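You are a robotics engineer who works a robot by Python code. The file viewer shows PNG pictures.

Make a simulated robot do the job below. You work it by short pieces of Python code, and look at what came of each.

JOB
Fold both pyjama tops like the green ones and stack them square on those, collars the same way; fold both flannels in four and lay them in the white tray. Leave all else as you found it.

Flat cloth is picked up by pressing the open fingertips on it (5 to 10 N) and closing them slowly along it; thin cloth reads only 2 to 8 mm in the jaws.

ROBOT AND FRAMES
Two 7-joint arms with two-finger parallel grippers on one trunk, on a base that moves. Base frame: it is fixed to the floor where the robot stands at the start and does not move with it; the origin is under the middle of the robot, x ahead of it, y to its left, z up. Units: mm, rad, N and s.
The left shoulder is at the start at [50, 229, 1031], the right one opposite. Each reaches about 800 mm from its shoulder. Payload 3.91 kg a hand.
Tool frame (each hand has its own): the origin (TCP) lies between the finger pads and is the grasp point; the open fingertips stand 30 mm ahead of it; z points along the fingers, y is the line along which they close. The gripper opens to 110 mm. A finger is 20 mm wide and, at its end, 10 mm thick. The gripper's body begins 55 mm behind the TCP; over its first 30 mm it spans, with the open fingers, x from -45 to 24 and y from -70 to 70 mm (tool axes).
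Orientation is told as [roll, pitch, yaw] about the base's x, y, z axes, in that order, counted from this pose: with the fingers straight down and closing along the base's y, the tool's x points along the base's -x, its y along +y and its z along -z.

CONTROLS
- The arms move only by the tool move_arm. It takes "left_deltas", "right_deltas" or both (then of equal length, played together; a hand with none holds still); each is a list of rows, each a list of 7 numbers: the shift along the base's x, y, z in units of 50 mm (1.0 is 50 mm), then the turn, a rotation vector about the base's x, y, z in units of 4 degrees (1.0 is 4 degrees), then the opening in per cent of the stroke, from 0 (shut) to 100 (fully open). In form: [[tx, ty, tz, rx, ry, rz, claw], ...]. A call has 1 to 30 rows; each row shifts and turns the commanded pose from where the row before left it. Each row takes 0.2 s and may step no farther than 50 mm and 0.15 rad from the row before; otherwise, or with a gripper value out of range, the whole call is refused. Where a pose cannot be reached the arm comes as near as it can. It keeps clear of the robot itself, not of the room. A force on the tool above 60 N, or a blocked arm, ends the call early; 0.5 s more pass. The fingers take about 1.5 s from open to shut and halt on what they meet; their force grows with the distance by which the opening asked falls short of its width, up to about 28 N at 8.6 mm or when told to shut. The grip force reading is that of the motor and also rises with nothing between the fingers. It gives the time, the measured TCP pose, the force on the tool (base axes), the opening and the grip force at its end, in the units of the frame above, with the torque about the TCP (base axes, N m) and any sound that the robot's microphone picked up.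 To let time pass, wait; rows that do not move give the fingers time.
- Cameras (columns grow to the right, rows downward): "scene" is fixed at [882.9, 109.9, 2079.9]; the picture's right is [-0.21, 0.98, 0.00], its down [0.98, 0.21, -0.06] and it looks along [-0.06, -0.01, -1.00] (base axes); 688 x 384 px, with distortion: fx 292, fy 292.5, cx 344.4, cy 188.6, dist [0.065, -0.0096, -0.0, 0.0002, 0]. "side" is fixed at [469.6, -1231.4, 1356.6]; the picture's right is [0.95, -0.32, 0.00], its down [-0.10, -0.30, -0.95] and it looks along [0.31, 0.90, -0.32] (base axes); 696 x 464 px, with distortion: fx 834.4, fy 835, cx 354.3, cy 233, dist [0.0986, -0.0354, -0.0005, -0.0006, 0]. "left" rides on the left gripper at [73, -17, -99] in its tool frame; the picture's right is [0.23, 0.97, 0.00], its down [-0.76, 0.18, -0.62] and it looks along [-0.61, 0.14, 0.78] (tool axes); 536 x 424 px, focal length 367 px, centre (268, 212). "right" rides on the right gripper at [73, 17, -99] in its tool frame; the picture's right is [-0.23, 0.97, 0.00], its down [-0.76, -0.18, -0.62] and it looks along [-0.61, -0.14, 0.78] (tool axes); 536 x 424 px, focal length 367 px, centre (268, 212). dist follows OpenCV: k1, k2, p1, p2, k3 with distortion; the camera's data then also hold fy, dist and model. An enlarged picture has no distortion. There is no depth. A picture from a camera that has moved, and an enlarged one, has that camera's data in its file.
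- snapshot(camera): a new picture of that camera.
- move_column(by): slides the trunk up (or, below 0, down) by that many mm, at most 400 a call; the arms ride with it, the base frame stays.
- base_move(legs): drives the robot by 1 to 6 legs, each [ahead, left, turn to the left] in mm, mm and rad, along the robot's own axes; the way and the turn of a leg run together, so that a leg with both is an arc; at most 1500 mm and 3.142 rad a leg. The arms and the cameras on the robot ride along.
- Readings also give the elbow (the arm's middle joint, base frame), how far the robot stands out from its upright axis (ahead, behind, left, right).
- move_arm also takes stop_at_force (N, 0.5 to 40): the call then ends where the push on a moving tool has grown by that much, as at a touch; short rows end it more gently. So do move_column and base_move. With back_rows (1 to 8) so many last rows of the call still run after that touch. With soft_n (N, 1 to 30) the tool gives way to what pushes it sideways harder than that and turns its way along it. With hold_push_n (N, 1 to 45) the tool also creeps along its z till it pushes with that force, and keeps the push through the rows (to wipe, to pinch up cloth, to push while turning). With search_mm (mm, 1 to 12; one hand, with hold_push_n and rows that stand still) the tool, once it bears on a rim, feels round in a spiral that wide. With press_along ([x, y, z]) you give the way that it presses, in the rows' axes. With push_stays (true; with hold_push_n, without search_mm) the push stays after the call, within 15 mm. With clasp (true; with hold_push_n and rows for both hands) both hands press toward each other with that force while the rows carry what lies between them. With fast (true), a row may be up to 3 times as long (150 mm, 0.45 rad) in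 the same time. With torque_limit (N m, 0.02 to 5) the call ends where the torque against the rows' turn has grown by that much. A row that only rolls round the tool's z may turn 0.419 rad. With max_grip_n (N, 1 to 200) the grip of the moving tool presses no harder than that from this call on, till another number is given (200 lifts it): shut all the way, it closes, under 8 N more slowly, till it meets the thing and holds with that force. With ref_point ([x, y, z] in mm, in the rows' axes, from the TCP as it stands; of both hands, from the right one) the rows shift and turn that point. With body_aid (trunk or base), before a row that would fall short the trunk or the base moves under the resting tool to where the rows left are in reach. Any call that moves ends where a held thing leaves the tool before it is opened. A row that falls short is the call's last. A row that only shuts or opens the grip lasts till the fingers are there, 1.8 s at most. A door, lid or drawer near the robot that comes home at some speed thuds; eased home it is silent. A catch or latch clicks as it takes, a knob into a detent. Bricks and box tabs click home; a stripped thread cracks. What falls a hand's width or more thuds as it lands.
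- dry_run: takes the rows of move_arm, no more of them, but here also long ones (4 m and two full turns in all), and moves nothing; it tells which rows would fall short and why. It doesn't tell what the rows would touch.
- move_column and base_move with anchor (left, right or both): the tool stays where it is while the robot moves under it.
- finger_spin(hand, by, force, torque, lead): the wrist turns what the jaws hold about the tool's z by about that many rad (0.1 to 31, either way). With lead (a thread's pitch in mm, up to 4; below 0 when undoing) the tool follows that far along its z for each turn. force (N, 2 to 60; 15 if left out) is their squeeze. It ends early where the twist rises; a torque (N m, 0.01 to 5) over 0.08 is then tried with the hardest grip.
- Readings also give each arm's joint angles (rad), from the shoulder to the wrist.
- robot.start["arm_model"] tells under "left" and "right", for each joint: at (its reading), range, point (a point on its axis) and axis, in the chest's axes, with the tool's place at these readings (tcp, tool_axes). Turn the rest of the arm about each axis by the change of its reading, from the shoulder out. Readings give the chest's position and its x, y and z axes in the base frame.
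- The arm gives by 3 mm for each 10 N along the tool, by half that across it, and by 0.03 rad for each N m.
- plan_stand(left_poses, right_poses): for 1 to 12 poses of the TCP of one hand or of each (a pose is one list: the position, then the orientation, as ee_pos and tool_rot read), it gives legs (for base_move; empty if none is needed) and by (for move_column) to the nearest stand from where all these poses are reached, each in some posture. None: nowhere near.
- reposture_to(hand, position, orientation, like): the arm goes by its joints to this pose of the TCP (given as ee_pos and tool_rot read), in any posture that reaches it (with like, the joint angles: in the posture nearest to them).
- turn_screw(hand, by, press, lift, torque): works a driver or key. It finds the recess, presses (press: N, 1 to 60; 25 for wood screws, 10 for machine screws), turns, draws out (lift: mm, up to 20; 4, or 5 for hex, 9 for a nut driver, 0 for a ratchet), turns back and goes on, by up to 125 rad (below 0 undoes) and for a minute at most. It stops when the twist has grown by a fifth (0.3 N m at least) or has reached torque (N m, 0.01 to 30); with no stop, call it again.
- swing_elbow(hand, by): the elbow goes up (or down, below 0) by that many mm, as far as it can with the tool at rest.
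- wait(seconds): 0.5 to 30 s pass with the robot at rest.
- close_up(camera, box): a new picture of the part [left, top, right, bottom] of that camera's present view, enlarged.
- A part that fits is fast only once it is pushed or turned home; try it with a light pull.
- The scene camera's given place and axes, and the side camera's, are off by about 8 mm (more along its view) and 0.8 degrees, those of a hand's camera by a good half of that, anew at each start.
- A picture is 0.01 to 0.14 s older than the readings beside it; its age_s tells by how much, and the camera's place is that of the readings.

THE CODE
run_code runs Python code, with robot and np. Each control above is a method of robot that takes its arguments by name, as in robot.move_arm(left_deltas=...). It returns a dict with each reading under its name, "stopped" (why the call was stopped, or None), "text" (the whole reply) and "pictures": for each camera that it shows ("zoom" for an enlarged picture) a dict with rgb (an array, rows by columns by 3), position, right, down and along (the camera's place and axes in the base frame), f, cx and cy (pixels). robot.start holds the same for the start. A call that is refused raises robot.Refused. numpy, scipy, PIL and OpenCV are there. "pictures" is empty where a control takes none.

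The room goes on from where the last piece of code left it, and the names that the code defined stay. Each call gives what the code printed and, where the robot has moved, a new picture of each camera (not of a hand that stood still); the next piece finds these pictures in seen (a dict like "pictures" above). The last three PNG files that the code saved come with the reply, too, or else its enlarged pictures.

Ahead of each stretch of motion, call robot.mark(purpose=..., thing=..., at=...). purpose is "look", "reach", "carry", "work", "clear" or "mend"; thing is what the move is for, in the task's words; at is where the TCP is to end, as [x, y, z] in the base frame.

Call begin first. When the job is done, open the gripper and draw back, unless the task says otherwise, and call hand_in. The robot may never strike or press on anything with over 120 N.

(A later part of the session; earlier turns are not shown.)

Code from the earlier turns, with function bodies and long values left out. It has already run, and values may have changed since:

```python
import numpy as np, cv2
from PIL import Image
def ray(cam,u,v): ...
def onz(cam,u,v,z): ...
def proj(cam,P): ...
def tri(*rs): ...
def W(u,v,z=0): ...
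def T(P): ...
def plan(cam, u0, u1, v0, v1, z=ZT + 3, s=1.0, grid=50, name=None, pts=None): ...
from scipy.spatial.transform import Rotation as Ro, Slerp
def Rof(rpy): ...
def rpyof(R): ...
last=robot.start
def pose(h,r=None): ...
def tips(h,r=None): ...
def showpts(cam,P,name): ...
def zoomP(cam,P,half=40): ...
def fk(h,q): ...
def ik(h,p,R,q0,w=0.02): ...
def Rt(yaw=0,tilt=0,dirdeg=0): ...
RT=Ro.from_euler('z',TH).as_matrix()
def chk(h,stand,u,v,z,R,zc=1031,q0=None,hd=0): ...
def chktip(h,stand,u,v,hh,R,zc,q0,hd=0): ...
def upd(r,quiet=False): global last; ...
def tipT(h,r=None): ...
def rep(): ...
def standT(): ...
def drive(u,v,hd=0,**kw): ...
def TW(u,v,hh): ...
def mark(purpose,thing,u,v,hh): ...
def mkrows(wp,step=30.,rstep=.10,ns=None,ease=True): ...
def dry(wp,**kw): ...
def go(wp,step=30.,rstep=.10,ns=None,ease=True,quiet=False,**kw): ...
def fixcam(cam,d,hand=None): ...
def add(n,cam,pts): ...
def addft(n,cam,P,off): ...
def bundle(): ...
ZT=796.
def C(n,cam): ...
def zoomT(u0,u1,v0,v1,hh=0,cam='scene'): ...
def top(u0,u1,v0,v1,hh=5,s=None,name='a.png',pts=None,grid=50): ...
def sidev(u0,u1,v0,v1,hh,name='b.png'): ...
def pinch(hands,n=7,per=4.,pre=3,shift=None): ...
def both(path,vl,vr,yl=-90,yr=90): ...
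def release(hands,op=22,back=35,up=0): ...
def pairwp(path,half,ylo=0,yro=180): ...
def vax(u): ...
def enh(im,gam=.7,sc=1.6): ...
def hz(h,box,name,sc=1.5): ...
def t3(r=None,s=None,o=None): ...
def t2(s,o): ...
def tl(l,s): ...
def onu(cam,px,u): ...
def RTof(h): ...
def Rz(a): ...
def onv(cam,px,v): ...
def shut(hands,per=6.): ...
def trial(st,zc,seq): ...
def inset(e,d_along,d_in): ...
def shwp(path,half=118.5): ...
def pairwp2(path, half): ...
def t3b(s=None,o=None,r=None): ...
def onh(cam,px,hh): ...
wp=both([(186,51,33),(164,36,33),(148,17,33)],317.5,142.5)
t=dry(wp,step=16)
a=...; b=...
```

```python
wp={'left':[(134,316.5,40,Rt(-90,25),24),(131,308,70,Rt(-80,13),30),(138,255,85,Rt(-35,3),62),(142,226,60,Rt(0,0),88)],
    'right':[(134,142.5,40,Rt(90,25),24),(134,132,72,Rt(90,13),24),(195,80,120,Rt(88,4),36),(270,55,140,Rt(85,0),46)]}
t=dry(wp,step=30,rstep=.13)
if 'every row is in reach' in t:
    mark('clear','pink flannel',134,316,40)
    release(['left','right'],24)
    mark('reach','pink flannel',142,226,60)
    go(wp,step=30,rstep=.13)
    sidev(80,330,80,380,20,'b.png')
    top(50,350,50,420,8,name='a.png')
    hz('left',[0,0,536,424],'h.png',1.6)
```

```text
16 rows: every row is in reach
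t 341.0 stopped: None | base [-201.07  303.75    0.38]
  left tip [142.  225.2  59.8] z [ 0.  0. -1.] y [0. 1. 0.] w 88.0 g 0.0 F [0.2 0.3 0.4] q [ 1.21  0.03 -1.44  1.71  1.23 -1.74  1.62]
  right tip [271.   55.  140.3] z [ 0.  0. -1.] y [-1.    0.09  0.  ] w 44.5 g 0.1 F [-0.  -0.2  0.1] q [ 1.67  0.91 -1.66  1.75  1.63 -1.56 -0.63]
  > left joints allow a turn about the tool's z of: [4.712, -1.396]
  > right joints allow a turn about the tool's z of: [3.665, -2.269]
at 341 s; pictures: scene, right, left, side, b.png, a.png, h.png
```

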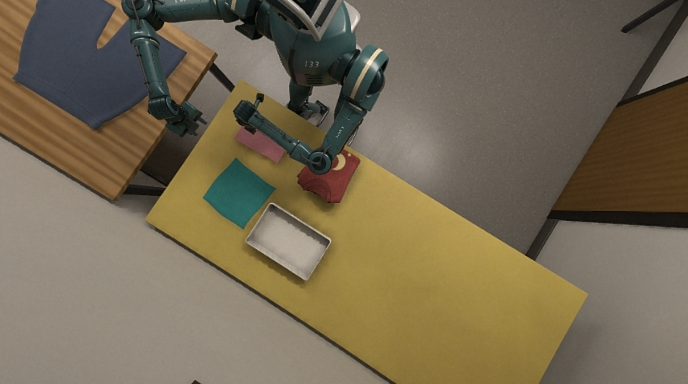

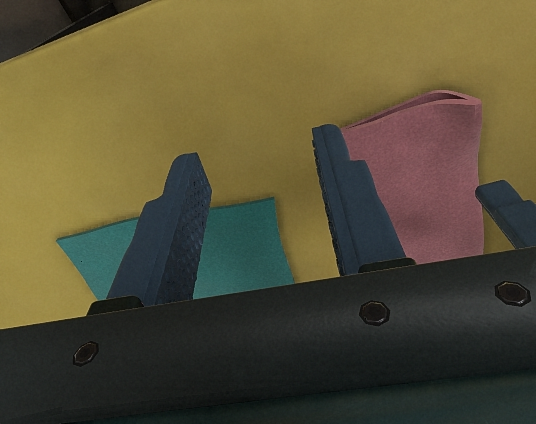

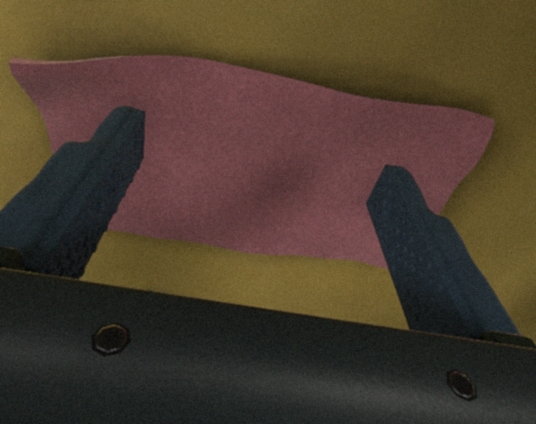

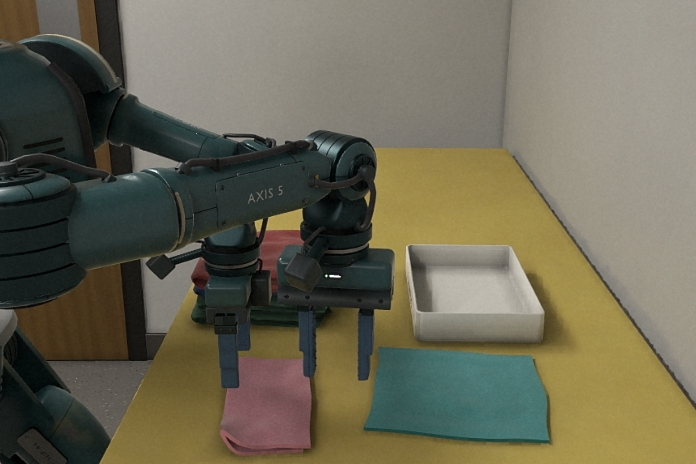

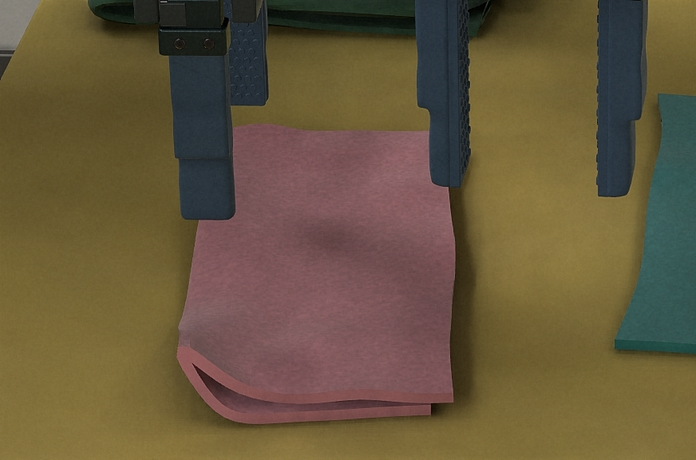

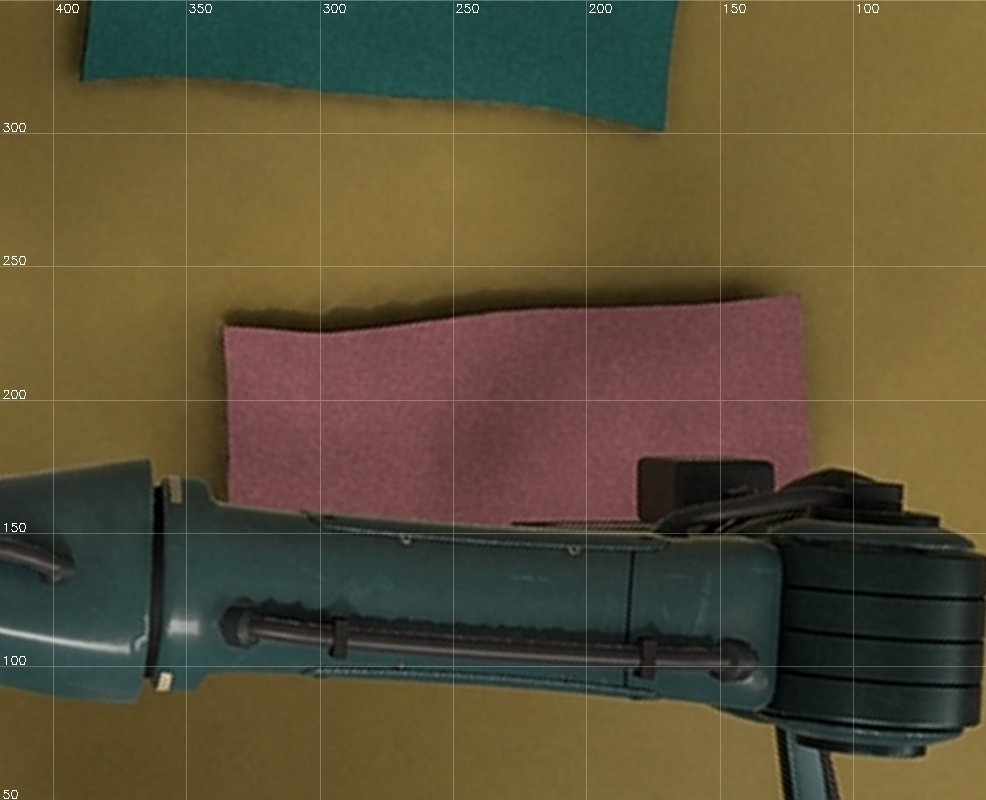

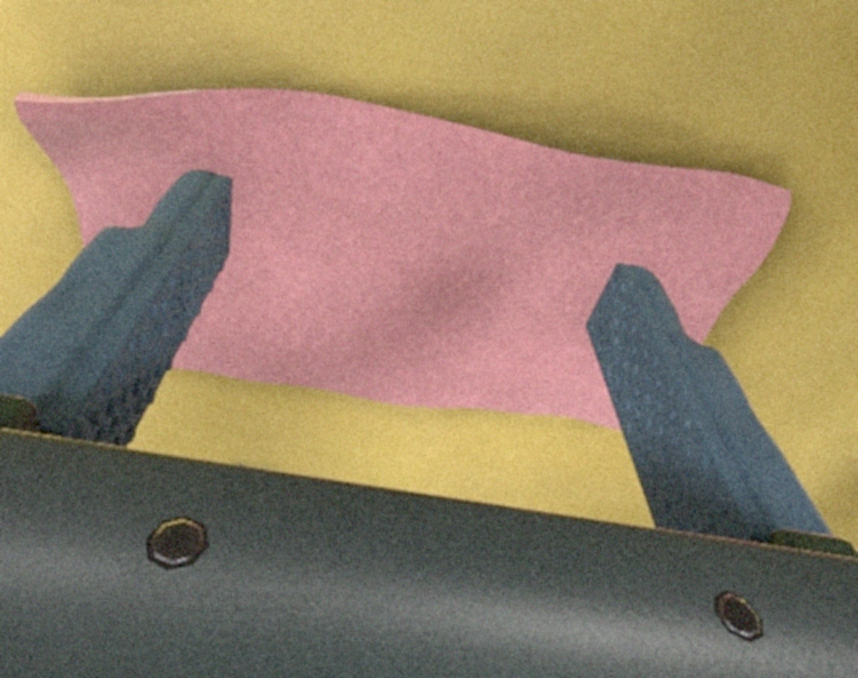

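```python
z=C('left',robot.snapshot(camera='left')['pictures']['left'])
for nm,(x,y) in dict(farL=(10,61),farR=(494,121),farM=(280,78),n1=(108,231),n2=(250,252),n3=(385,267)).items():
    print(nm,[np.round(T(onz(z,x,y,ZT+hh)),1) for hh in (5,10)])
zr=C('right',robot.snapshot(camera='right')['pictures']['right'])
for nm,(x,y) in dict(c=(482,100),e1=(481,140),e2=(479,180),e3=(484,245),far=(345,128)).items():
    print(nm,[np.round(T(onz(zr,x,y,ZT+hh)),1) for hh in (5,10,20)])
```

```text
farL [array([148.2, 105.7, 801. ]), array([146. , 108.6, 806. ])]
farR [array([121.5, 342.2, 801. ]), array([120.1, 338.5, 806. ])]
farM [array([126.3, 229.4, 801. ]), array([124.7, 228.8, 806. ])]
n1 [array([246.4, 146.9, 801. ]), array([241.5, 148.7, 806. ])]
n2 [array([243.5, 239.5, 801. ]), array([238.6, 238.6, 806. ])]
n3 [array([235.8, 334.4, 801. ]), array([231.1, 330.9, 806. ])]
c [array([122.9, 138.2, 801. ]), array([125.2, 135.3, 806. ]), array([129.8, 129.6, 816. ])]
e1 [array([122.3, 174. , 801. ]), array([124.6, 170.5, 806. ]), array([129.2, 163.4, 816. ])]
e2 [array([122.3, 215.5, 801. ]), array([124.7, 211.2, 806. ]), array([129.3, 202.5, 816. ])]
e3 [array([114.4, 302.6, 801. ]), array([116.9, 296.6, 806. ]), array([121.8, 284.8, 816. ])]
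far [array([226.4, 128.4, 801. ]), array([226.8, 125.7, 806. ]), array([227.5, 120.3, 816. ])]
at 341 s; pictures: none, as the robot has not moved
```

```python
mark('reach','pink flannel',144,228,8)
go({'left':[(144,228,11,Rt(0,0),88)]},step=25)
mark('work','pink flannel',144,228,8)
pinch(['left'],n=10,per=5.,pre=3)
sidev(80,330,80,380,20,'b.png')
hz('left',[0,0,536,424],'h.png',1.6)
hz('right',[268,40,536,260],'r.png',1.6)
```

```text
t 342.0 stopped: None | base [-201.07  303.75    0.38]
  left tip [143.9 228.1  11.4] z [ 0.  0. -1.] y [0. 1. 0.] w 88.0 g 0.1 F [-0.1 -0.   2. ] q [ 1.15  0.05 -1.52  1.67  1.15 -1.64  1.58]
  right tip [270.6  55.3 140.3] z [ 0.  0. -1.] y [-1.    0.09 -0.  ] w 44.5 g 0.0 F [-0.  -0.2  0.2] q [ 1.67  0.91 -1.66  1.76  1.63 -1.55 -0.63]
  > left joints allow a turn about the tool's z of: [4.538, -1.571]
t 349.8 stopped: None | base [-201.07  303.75    0.38]
  left tip [144.8 228.4   8.7] z [ 0. -0. -1.] y [-0.  1. -0.] w 11.2 g 28.2 F [-0.   0.6 11. ] q [ 1.14  0.05 -1.51  1.66  1.14 -1.64  1.58]
  right tip [270.6  55.3 140.6] z [ 0.  0. -1.] y [-1.    0.09 -0.  ] w 44.5 g 0.0 F [ 0.2 -0.2 -0.3] q [ 1.67  0.91 -1.66  1.76  1.63 -1.55 -0.63]
  > left joints allow a turn about the tool's z of: [4.538, -1.745]
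at 350 s; pictures: scene, left, side, b.png, h.png, r.png
```

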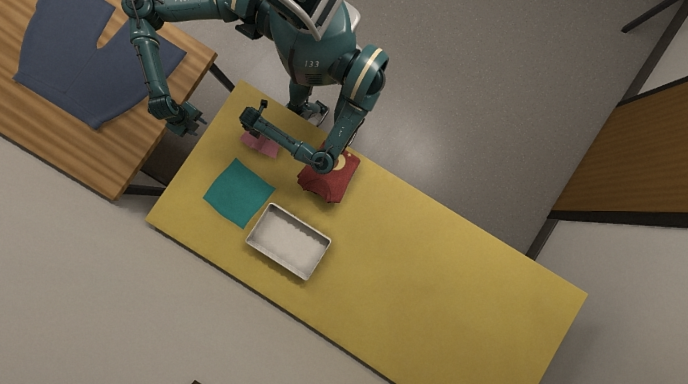

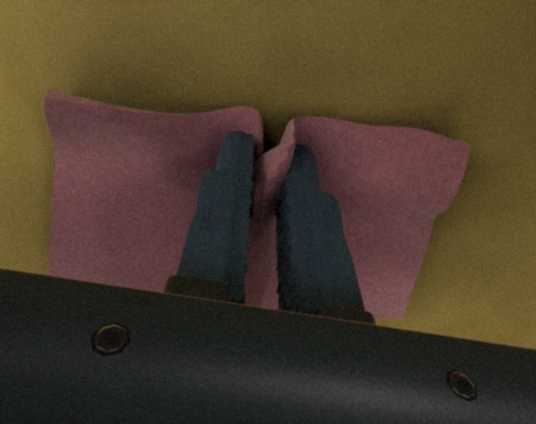

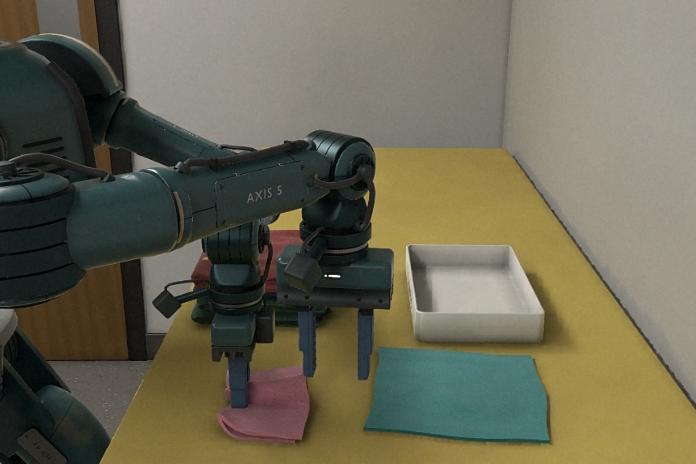

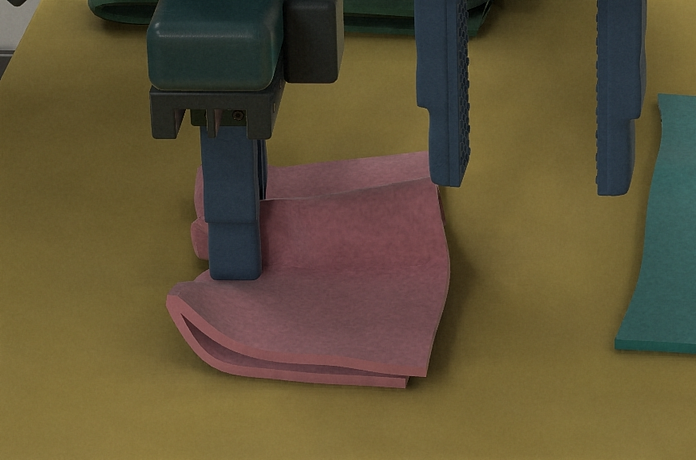

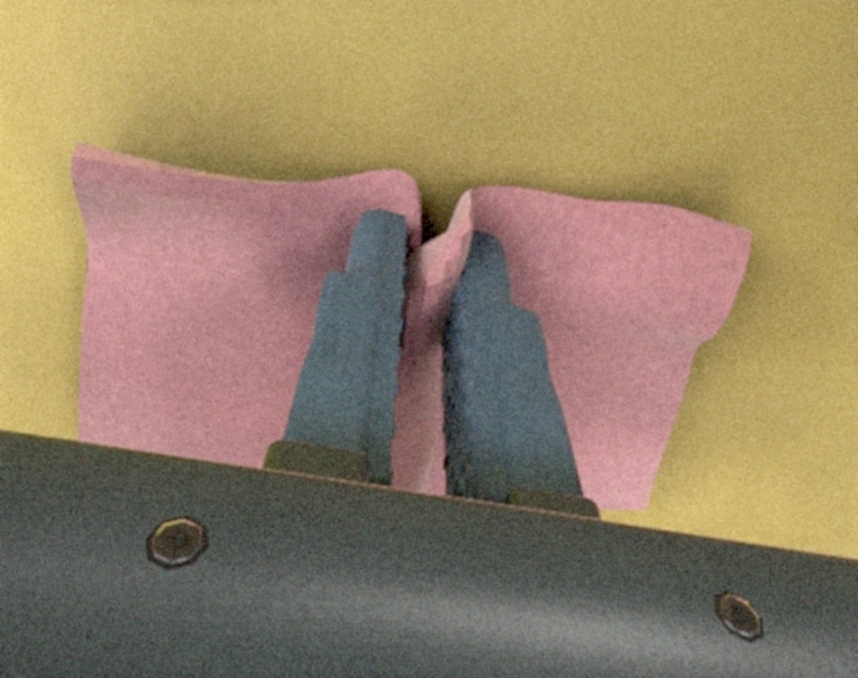

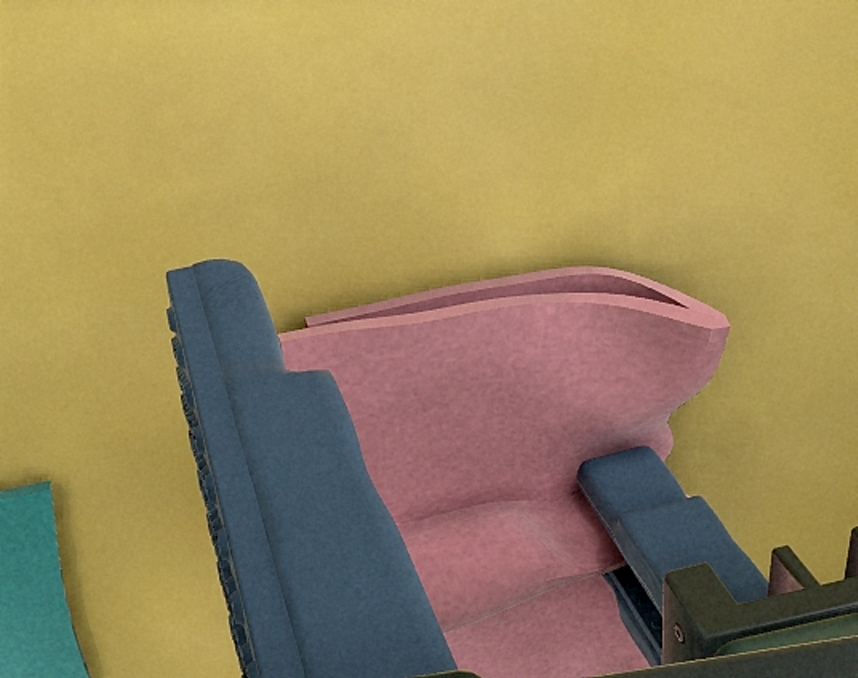

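```python
mark('carry','pink flannel',215,275,130)
wp={'left':[(146,228.4,45,Rt(0,0),None),(158,232,90,Rt(-3,0),None),(215,275,135,Rt(-25,0),None)]}
go(wp,step=25,rstep=.1)
sidev(130,400,150,400,90,'b.png')
hz('left',[0,0,536,424],'h.png',1.6)
top(50,400,50,450,90,name='a.png')
```

```text
t 352.1 stopped: None | base [-201.07  303.75    0.38]
  left tip [214.3 275.4 130.9] z [ 0.  0. -1.] y [0.42 0.91 0.  ] w 10.6 g 27.8 F [ 0.6  0.5 -0.2] q [ 1.41  0.17 -1.37  1.63  1.42 -1.75  0.99]
  right tip [270.8  55.1 140.3] z [ 0.  0. -1.] y [-1.    0.09 -0.  ] w 44.5 g 0.1 F [ 0.1 -0.1 -0.1] q [ 1.67  0.91 -1.66  1.76  1.63 -1.55 -0.63]
  > left joints allow a turn about the tool's z of: [3.84, -2.094]
at 352 s; pictures: scene, left, side, b.png, h.png, a.png
```

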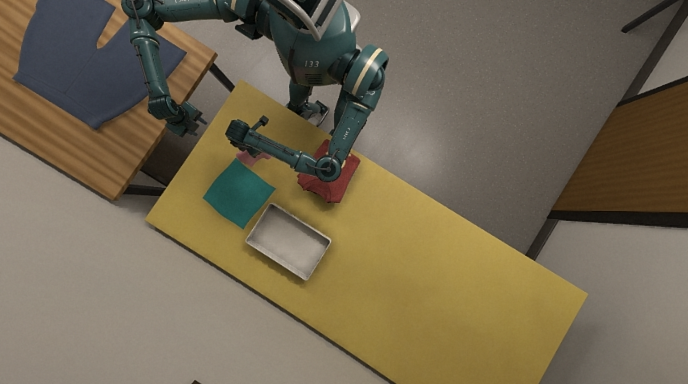

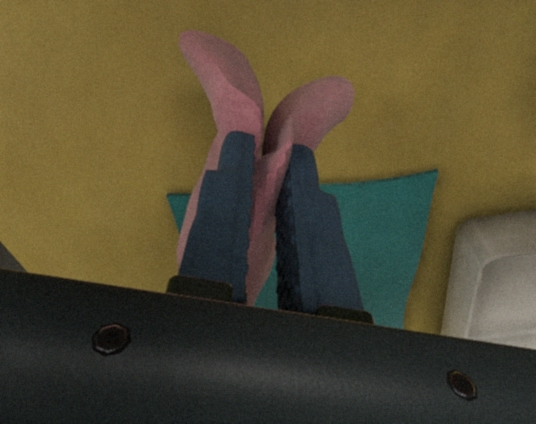

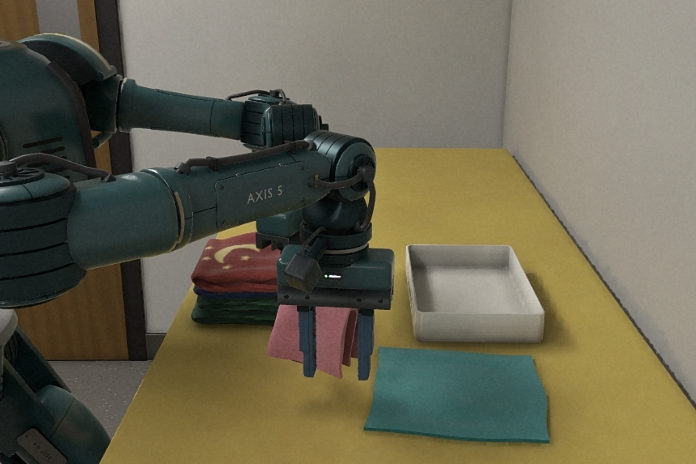

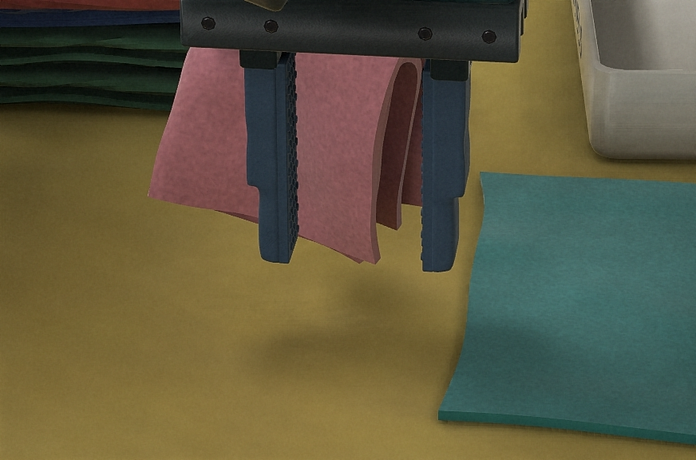

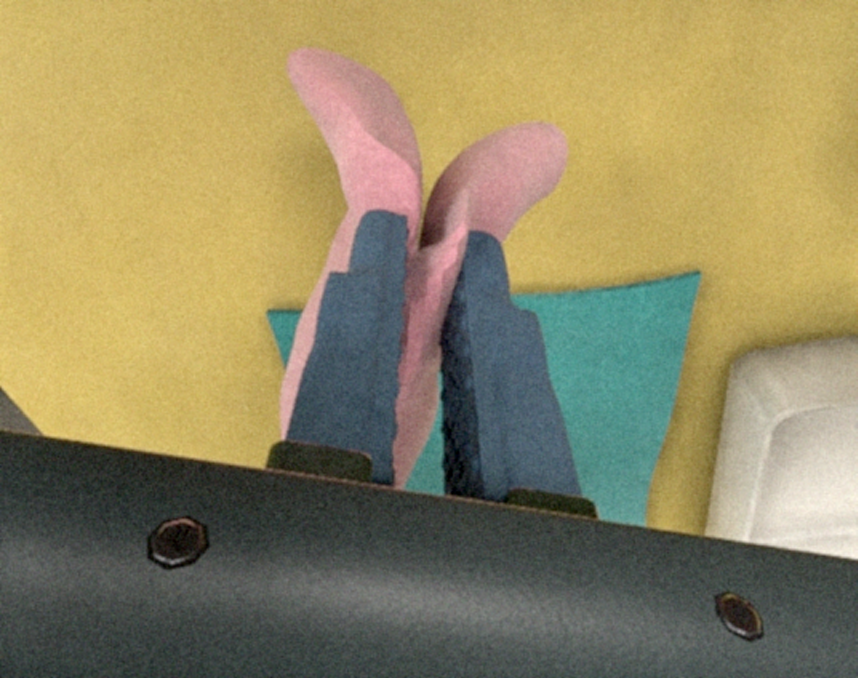

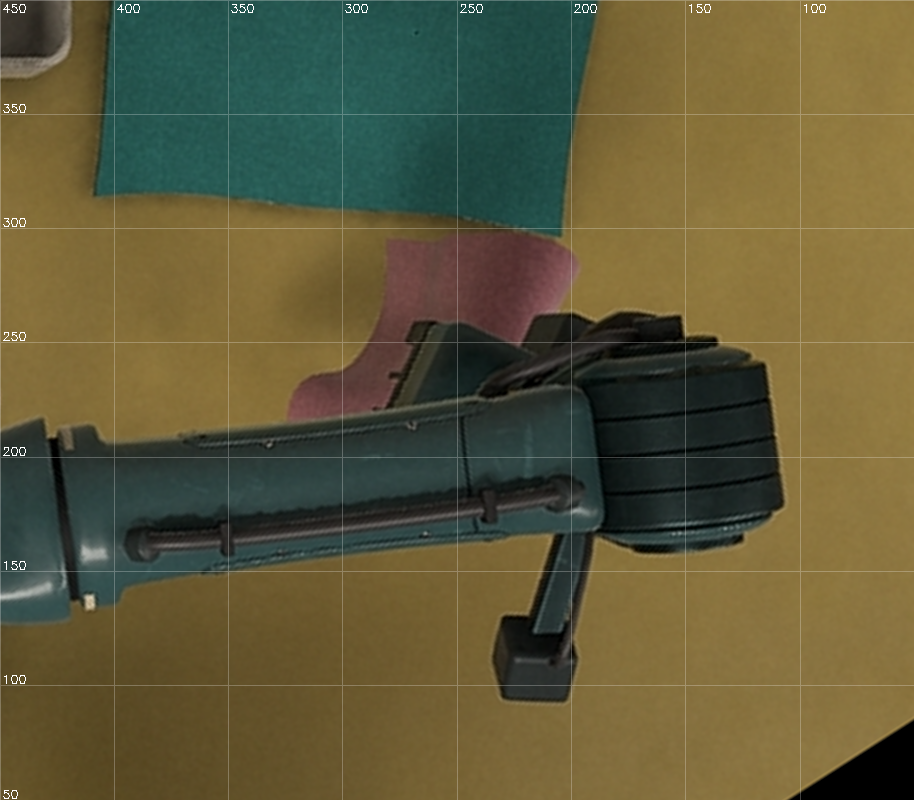

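```python
top(340,620,370,740,50,name='a.png',grid=25)
def RL(tilt,roll=6,yaw=-90): return Rt(yaw,tilt)@Ro.from_euler('y',-roll,degrees=True).as_matrix()
wp={'left':[(330,380,150,RL(12,2,-52),None),(440,545,145,RL(32,5,-80),None),(492,650,105,RL(45),None),(497,654,62,RL(45),None),(470,654,42,RL(40),None),(452,654,20,RL(28,3),None)]}
t=dry(wp,step=40)
```

```text
20 rows: every row is in reach
at 352 s; pictures: scene, side, a.png
```

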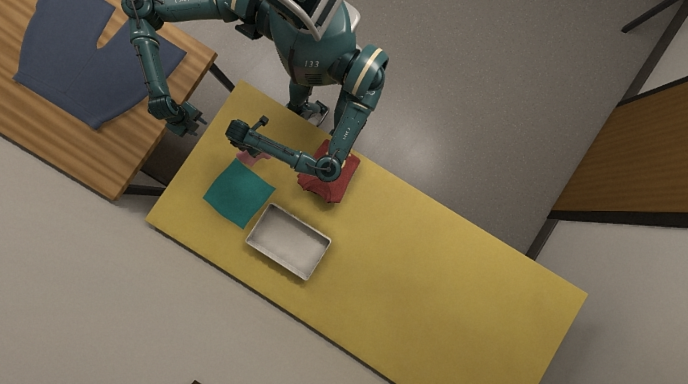

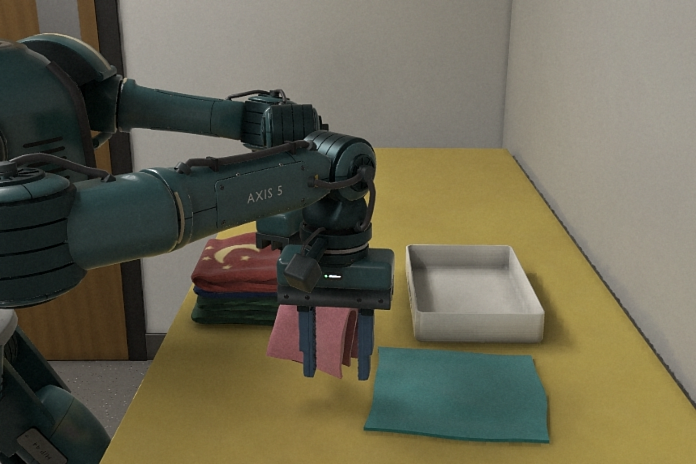

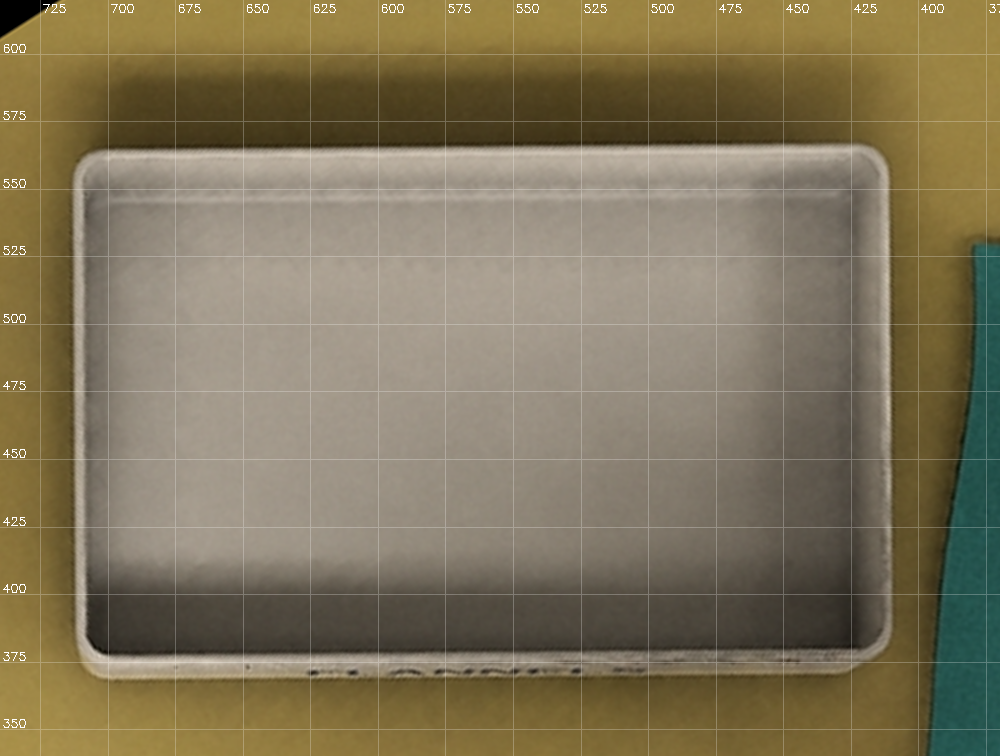

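```python
mark('carry','pink flannel',488,660,105)
wp={'left':[(330,380,150,RL(12,2,-52),None),(438,548,145,RL(32,5,-80),None),(488,660,105,RL(45),None)]}
go(wp,step=42,rstep=.12)
sidev(370,600,500,720,70,'b.png')
hz('left',[0,0,536,424],'h.png',1.6)
top(340,620,370,740,70,name='a.png',grid=25)
```

```text
t 356.0 stopped: None | base [-201.07  303.75    0.38]
  left tip [488.  660.1 103.9] z [ 0.7 -0.1 -0.7] y [ 0.71 -0.01  0.71] w 10.3 g 26.4 F [ 0.1 -0.2  0. ] q [ 1.28  0.9  -1.38  1.25  1.2  -0.71 -1.18]
  right tip [270.9  55.2 140.3] z [ 0.  0. -1.] y [-1.    0.09 -0.  ] w 44.5 g 0.0 F [ 0.  -0.1 -0.1] q [ 1.67  0.91 -1.66  1.76  1.63 -1.55 -0.63]
  > left joints allow a turn about the tool's z of: [1.92, -4.363]
at 357 s; pictures: scene, left, side, b.png, h.png, a.png
```

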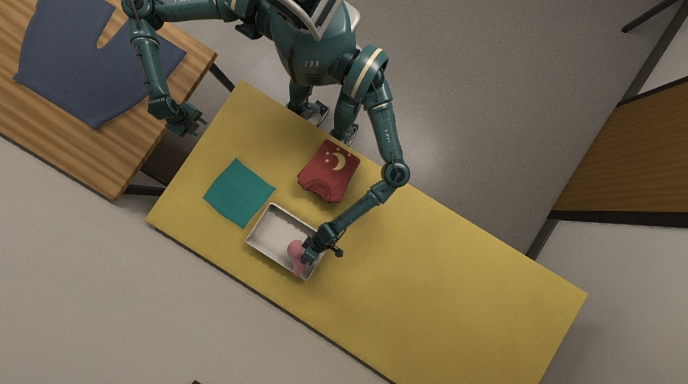

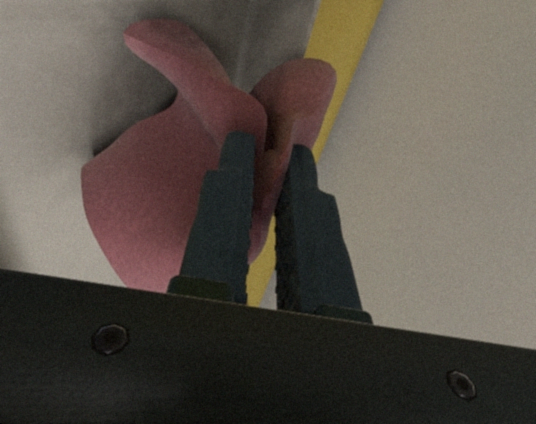

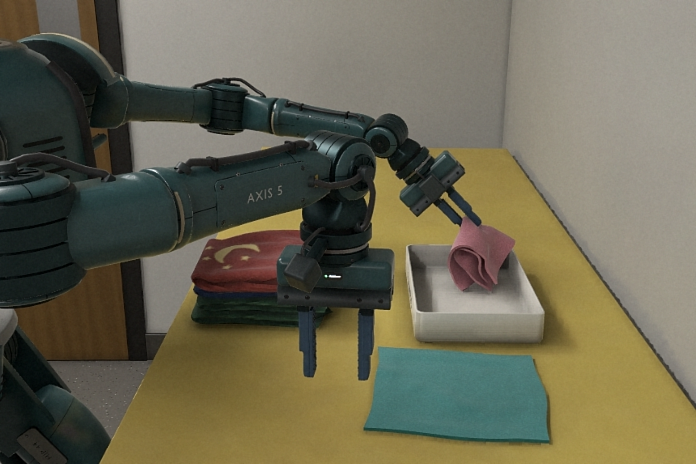

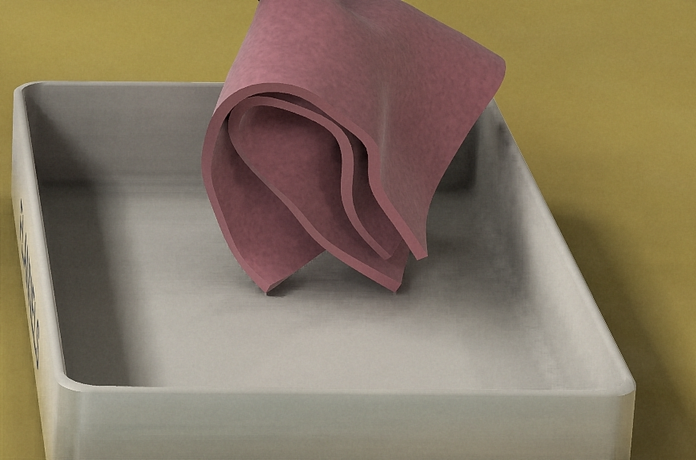

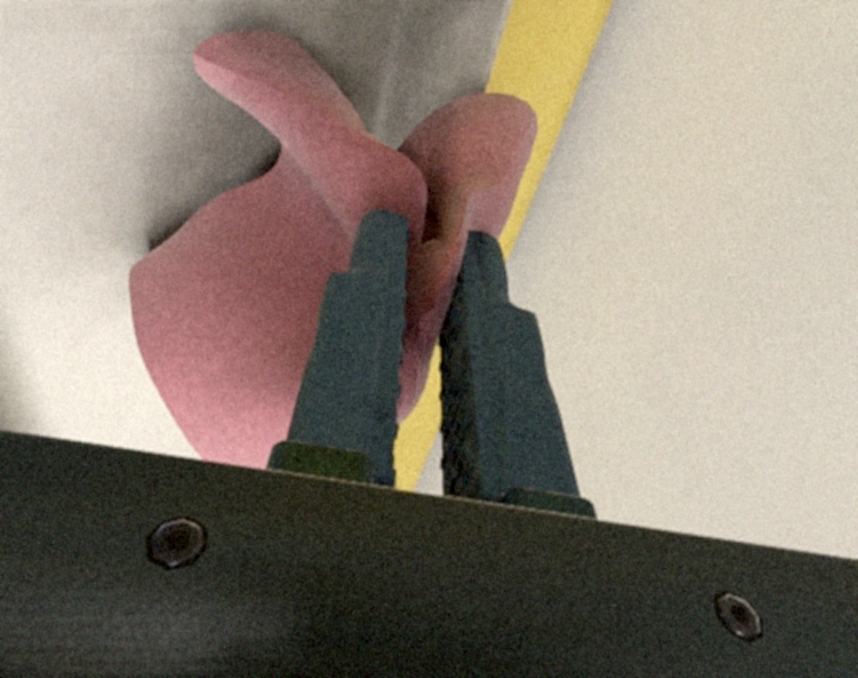

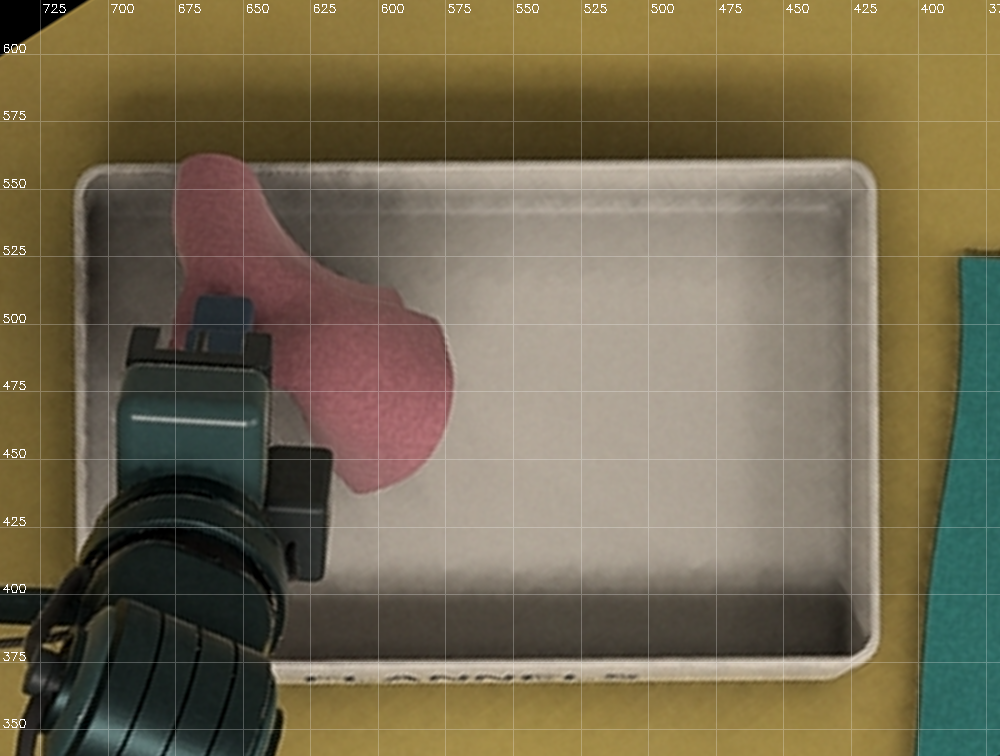

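```python
zs=sidev(370,600,500,720,70,'b.png')
z=C('left',robot.snapshot(camera='left')['pictures']['left'])
def TT(p): q=T(p).copy(); q[2]-=ZT; return np.round(q,1)
for nm,(x,y) in dict(outLead=(267,293),inLead=(397,292)).items(): print(nm,[TT(onz(zs,x,y,ZT+hh)) for hh in (4,8)])
for nm,(x,y) in dict(inTr=(390,258),outTr=(424,258),ridge=(262,85),bulge=(203,170),kink=(325,250)).items():
    o,d=ray(zs,x,y); print(nm,[TT(o+d*(vv-T(o)[1])/(RT.T@d)[1]) for vv in (575,600,630)])
tip=TW(*tipT('left'))
for nm,(x,y) in dict(leadFold=(126,34),leadFold2=(160,21),kink=(178,97),trFold=(330,65)).items():
    o,d=ray(z,x,y);d=d/np.linalg.norm(d)
    for s in (170,185,200,215):
        p=o+d*s;print(nm,s,TT(p),round(np.linalg.norm(p-tip)))
print(TT(onz(z,93,153,ZT+4)))
```

```text
outLead [array([466.4, 607.4,   4. ]), array([465.2, 597.8,   8. ])]
inLead [array([515.8, 609.8,   4. ]), array([514.3, 600.2,   8. ])]
inTr [array([506.9, 575. ,  32. ]), array([510.9, 600. ,  21.8]), array([515.6, 630. ,   9.7])]
outTr [array([519.4, 575. ,  32.1]), array([523.6, 600. ,  22. ]), array([528.6, 630. ,   9.8])]
ridge [array([456.8, 575. ,  99.1]), array([459.8, 600. ,  90.2]), array([463.4, 630. ,  79.6])]
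bulge [array([436.8, 575. ,  65.9]), array([439.4, 600. ,  56.4]), array([442.5, 630. ,  45. ])]
kink [array([482.9, 575. ,  34.9]), array([486.4, 600. ,  24.8]), array([490.5, 630. ,  12.7])]
leadFold 170 [471.3 682.9  34. ] 75
leadFold 185 [477.8 677.4  21.7] 85
leadFold 200 [484.3 671.9   9.3] 95
leadFold 215 [490.9 666.3  -3. ] 107
leadFold2 170 [483.4 689.   38.4] 72
leadFold2 185 [491.  684.   26.5] 81
leadFold2 200 [498.6 679.   14.6] 92
leadFold2 215 [506.2 674.    2.7] 104
kink 170 [484.1 663.3  52.8] 51
kink 185 [491.7 656.1  42.1] 62
kink 200 [499.4 648.8  31.4] 74
kink 215 [507.  641.6  20.8] 87
trFold 170 [533.5 688.6  89.2] 56
trFold 185 [545.5 683.6  81.8] 66
trFold 200 [557.5 678.5  74.3] 78
trFold 215 [569.5 673.5  66.9] 91
[465.1 606.    4. ]
at 357 s; pictures: b.png
```

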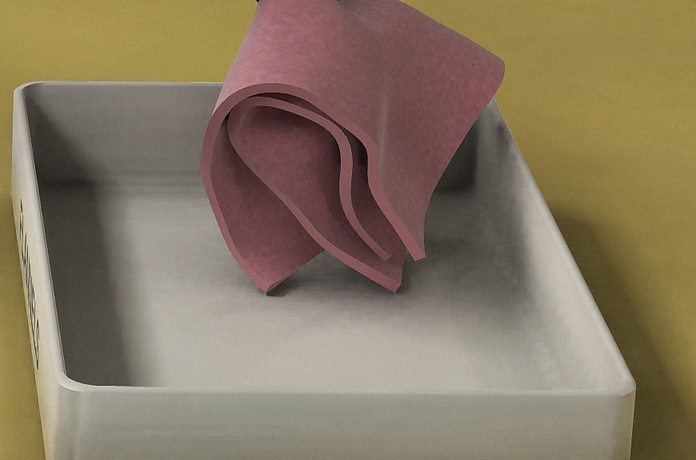

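```python
wp={'left':[(515,660,148,RL(40,10),None),(580,660,158,RL(36,13),None),(598,660,122,RL(36,13),None),(577,660,88,RL(38,12),None),(532,660,62,RL(40,10),None)]}
t=dry(wp,step=28)
if 'every row is in reach' in t:
    mark('carry','pink flannel',532,660,62)
    go(wp,step=28)
    sidev(400,640,500,720,60,'b.png')
    hz('left',[0,0,536,424],'h.png',1.6)
    top(340,640,370,740,50,name='a.png',grid=25)
```

```text
10 rows: left hand would fall short: row 5, 6 (row 5: the arm is stretched; short by 23.0 mm and 0.035 rad; another posture of the arm reaches the last pose; with body_aid the robot looks for a place from which the rows are in reach)
at 357 s; pictures: scene, side
```

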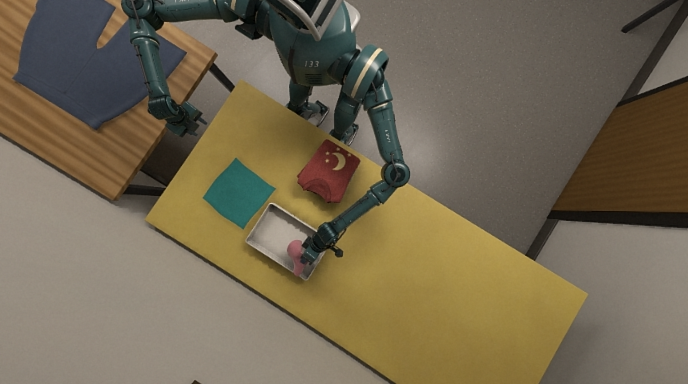

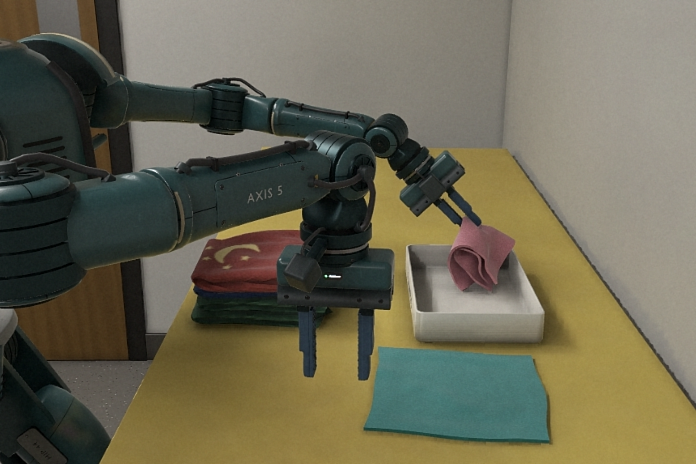

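```python
wp={'left':[(515,658,150,RL(45,8),None),(578,656,162,RL(45,9),None),(597,656,124,RL(45,9),None),(577,658,88,RL(44,9),None),(532,660,62,RL(42,9),None)]}
t=dry(wp,step=28)
if 'every row is in reach' in t:
    mark('carry','pink flannel',532,660,62)
    go(wp,step=28)
    sidev(400,640,500,720,60,'b.png')
    hz('left',[0,0,536,424],'h.png',1.6)
    top(340,640,370,740,50,name='a.png',grid=25)
```

```text
11 rows: left hand would fall short: row 7 (row 7: the arm is stretched; short by 24.0 mm and 0.0 rad; another posture of the arm reaches the last pose; with body_aid the robot looks for a place from which the rows are in reach)
at 357 s; pictures: scene, side
```

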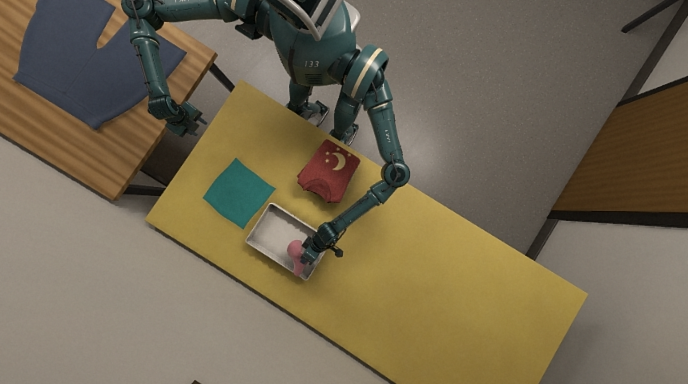

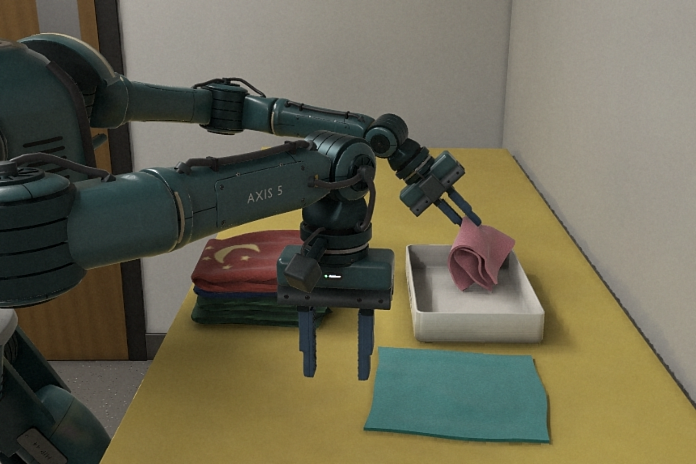

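```python
print(last['text'])
for (uu,tl,ro,vv) in [(585,45,6,650),(590,50,6,650),(597,52,4,650),(597,45,9,527),(590,40,9,527)]:
    wp={'left':[(515,(660+vv)/2,150,RL(45,8),None),(uu-15,vv,162,RL(tl,ro),None),(uu,vv,124,RL(tl,ro),None),(uu-18,vv,88,RL(tl,ro),None),(532,vv,62,RL(42,9),None)]}
    print(uu,tl,ro,vv);t=dry(wp,step=28)
```

```text
time_s: 356.0
left_ee_pos: [1095.0, 9.4, 921.0]
left_tool_rot: [0.789, -0.066, -1.996]
left_ft_force: [0.0, -0.2, 0.0]
left_torque: [-0.02, 0.19, 0.13]
left_gripper_width: 10.3
left_grasp_force: 26.4
left_joint angles: [1.279, 0.899, -1.377, 1.253, 1.201, -0.709, -1.182]
left_elbow: [731.9, 246.2, 1084.9]
right_ee_pos: [703.6, -495.5, 966.3]
right_tool_rot: [-0.002, -0.002, 1.133]
right_ft_force: [0.0, -0.1, -0.1]
right_torque: [0.01, -0.01, 0.01]
right_gripper_width: 44.5
right_grasp_force: 0.0
right_joint angles: [1.67, 0.909, -1.655, 1.756, 1.63, -1.552, -0.627]
right_elbow: [430.9, -624.0, 1160.0]
left joints allow a turn about the tool's z of: [1.92, -4.363]
trunk travel left (down, up): [-361.0, 142.0]
robot x, y, heading: [344.6, -101.0, -0.341]
stands out: [700.0, 300.0, 520.0, 520.0]
chest position: [343.2, -103.7, 1141.2]
chest axes: [[0.9433, -0.3319, 0.0], [0.3319, 0.9433, 0.0], [0.0001, 0.0, 1.0]]
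585 45 6 650
10 rows: every row is in reach
590 50 6 650
10 rows: every row is in reach
597 52 4 650
11 rows: every row is in reach
597 45 9 527
13 rows: every row is in reach
590 40 9 527
12 rows: every row is in reach
at 357 s; pictures: scene, side
```

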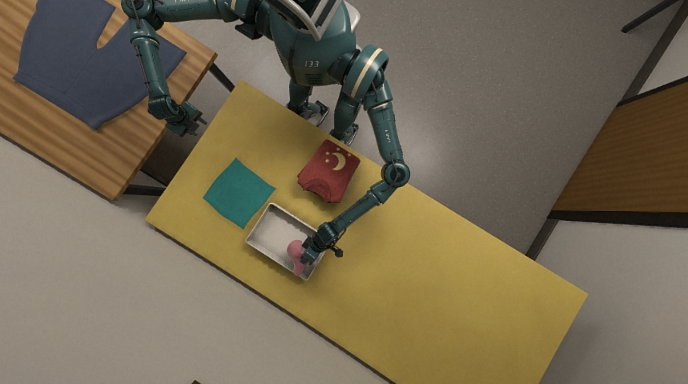

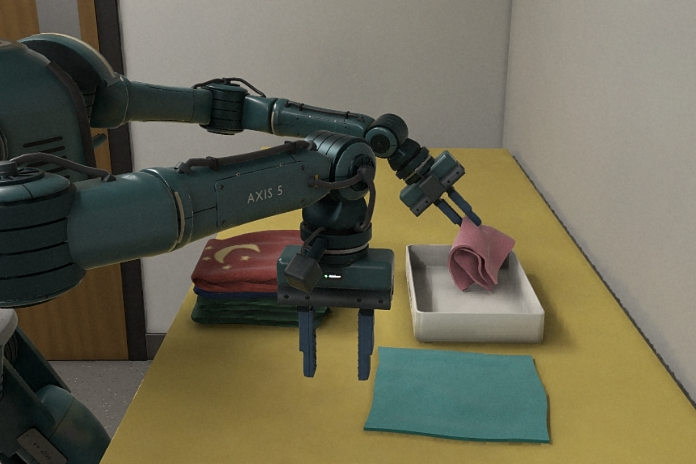

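```python
wp={'left':[(515,640,150,RL(44,8),None),(580,598,164,RL(44,9),None),(597,592,124,RL(44,9),None),(577,604,88,RL(43,9),None),(532,630,62,RL(41,9),None)]}
t=dry(wp,step=28)
if 'every row is in reach' in t:
    mark('carry','pink flannel',532,630,62)
    go(wp,step=28)
    sidev(400,640,500,720,60,'b.png')
    hz('left',[0,0,536,424],'h.png',1.6)
    top(340,640,370,740,50,name='a.png',grid=25)
```

```text
12 rows: every row is in reach
t 359.4 stopped: None | base [-201.07  303.75    0.38]
  left tip [531.9 629.6  62.8] z [ 0.66 -0.16 -0.74] y [0.75 0.01 0.66] w 10.3 g 26.5 F [1.2 0.4 1.2] q [ 1.26  0.65 -1.35  0.87  1.4  -0.7  -1.44]
  right tip [270.8  55.1 140.2] z [ 0.  0. -1.] y [-1.    0.09 -0.  ] w 44.5 g 0.0 F [-0.1 -0.1  0.1] q [ 1.67  0.91 -1.65  1.76  1.63 -1.55 -0.63]
  > left joints allow a turn about the tool's z of: [1.571, -4.538]
at 360 s; pictures: scene, left, side, b.png, h.png, a.png
```

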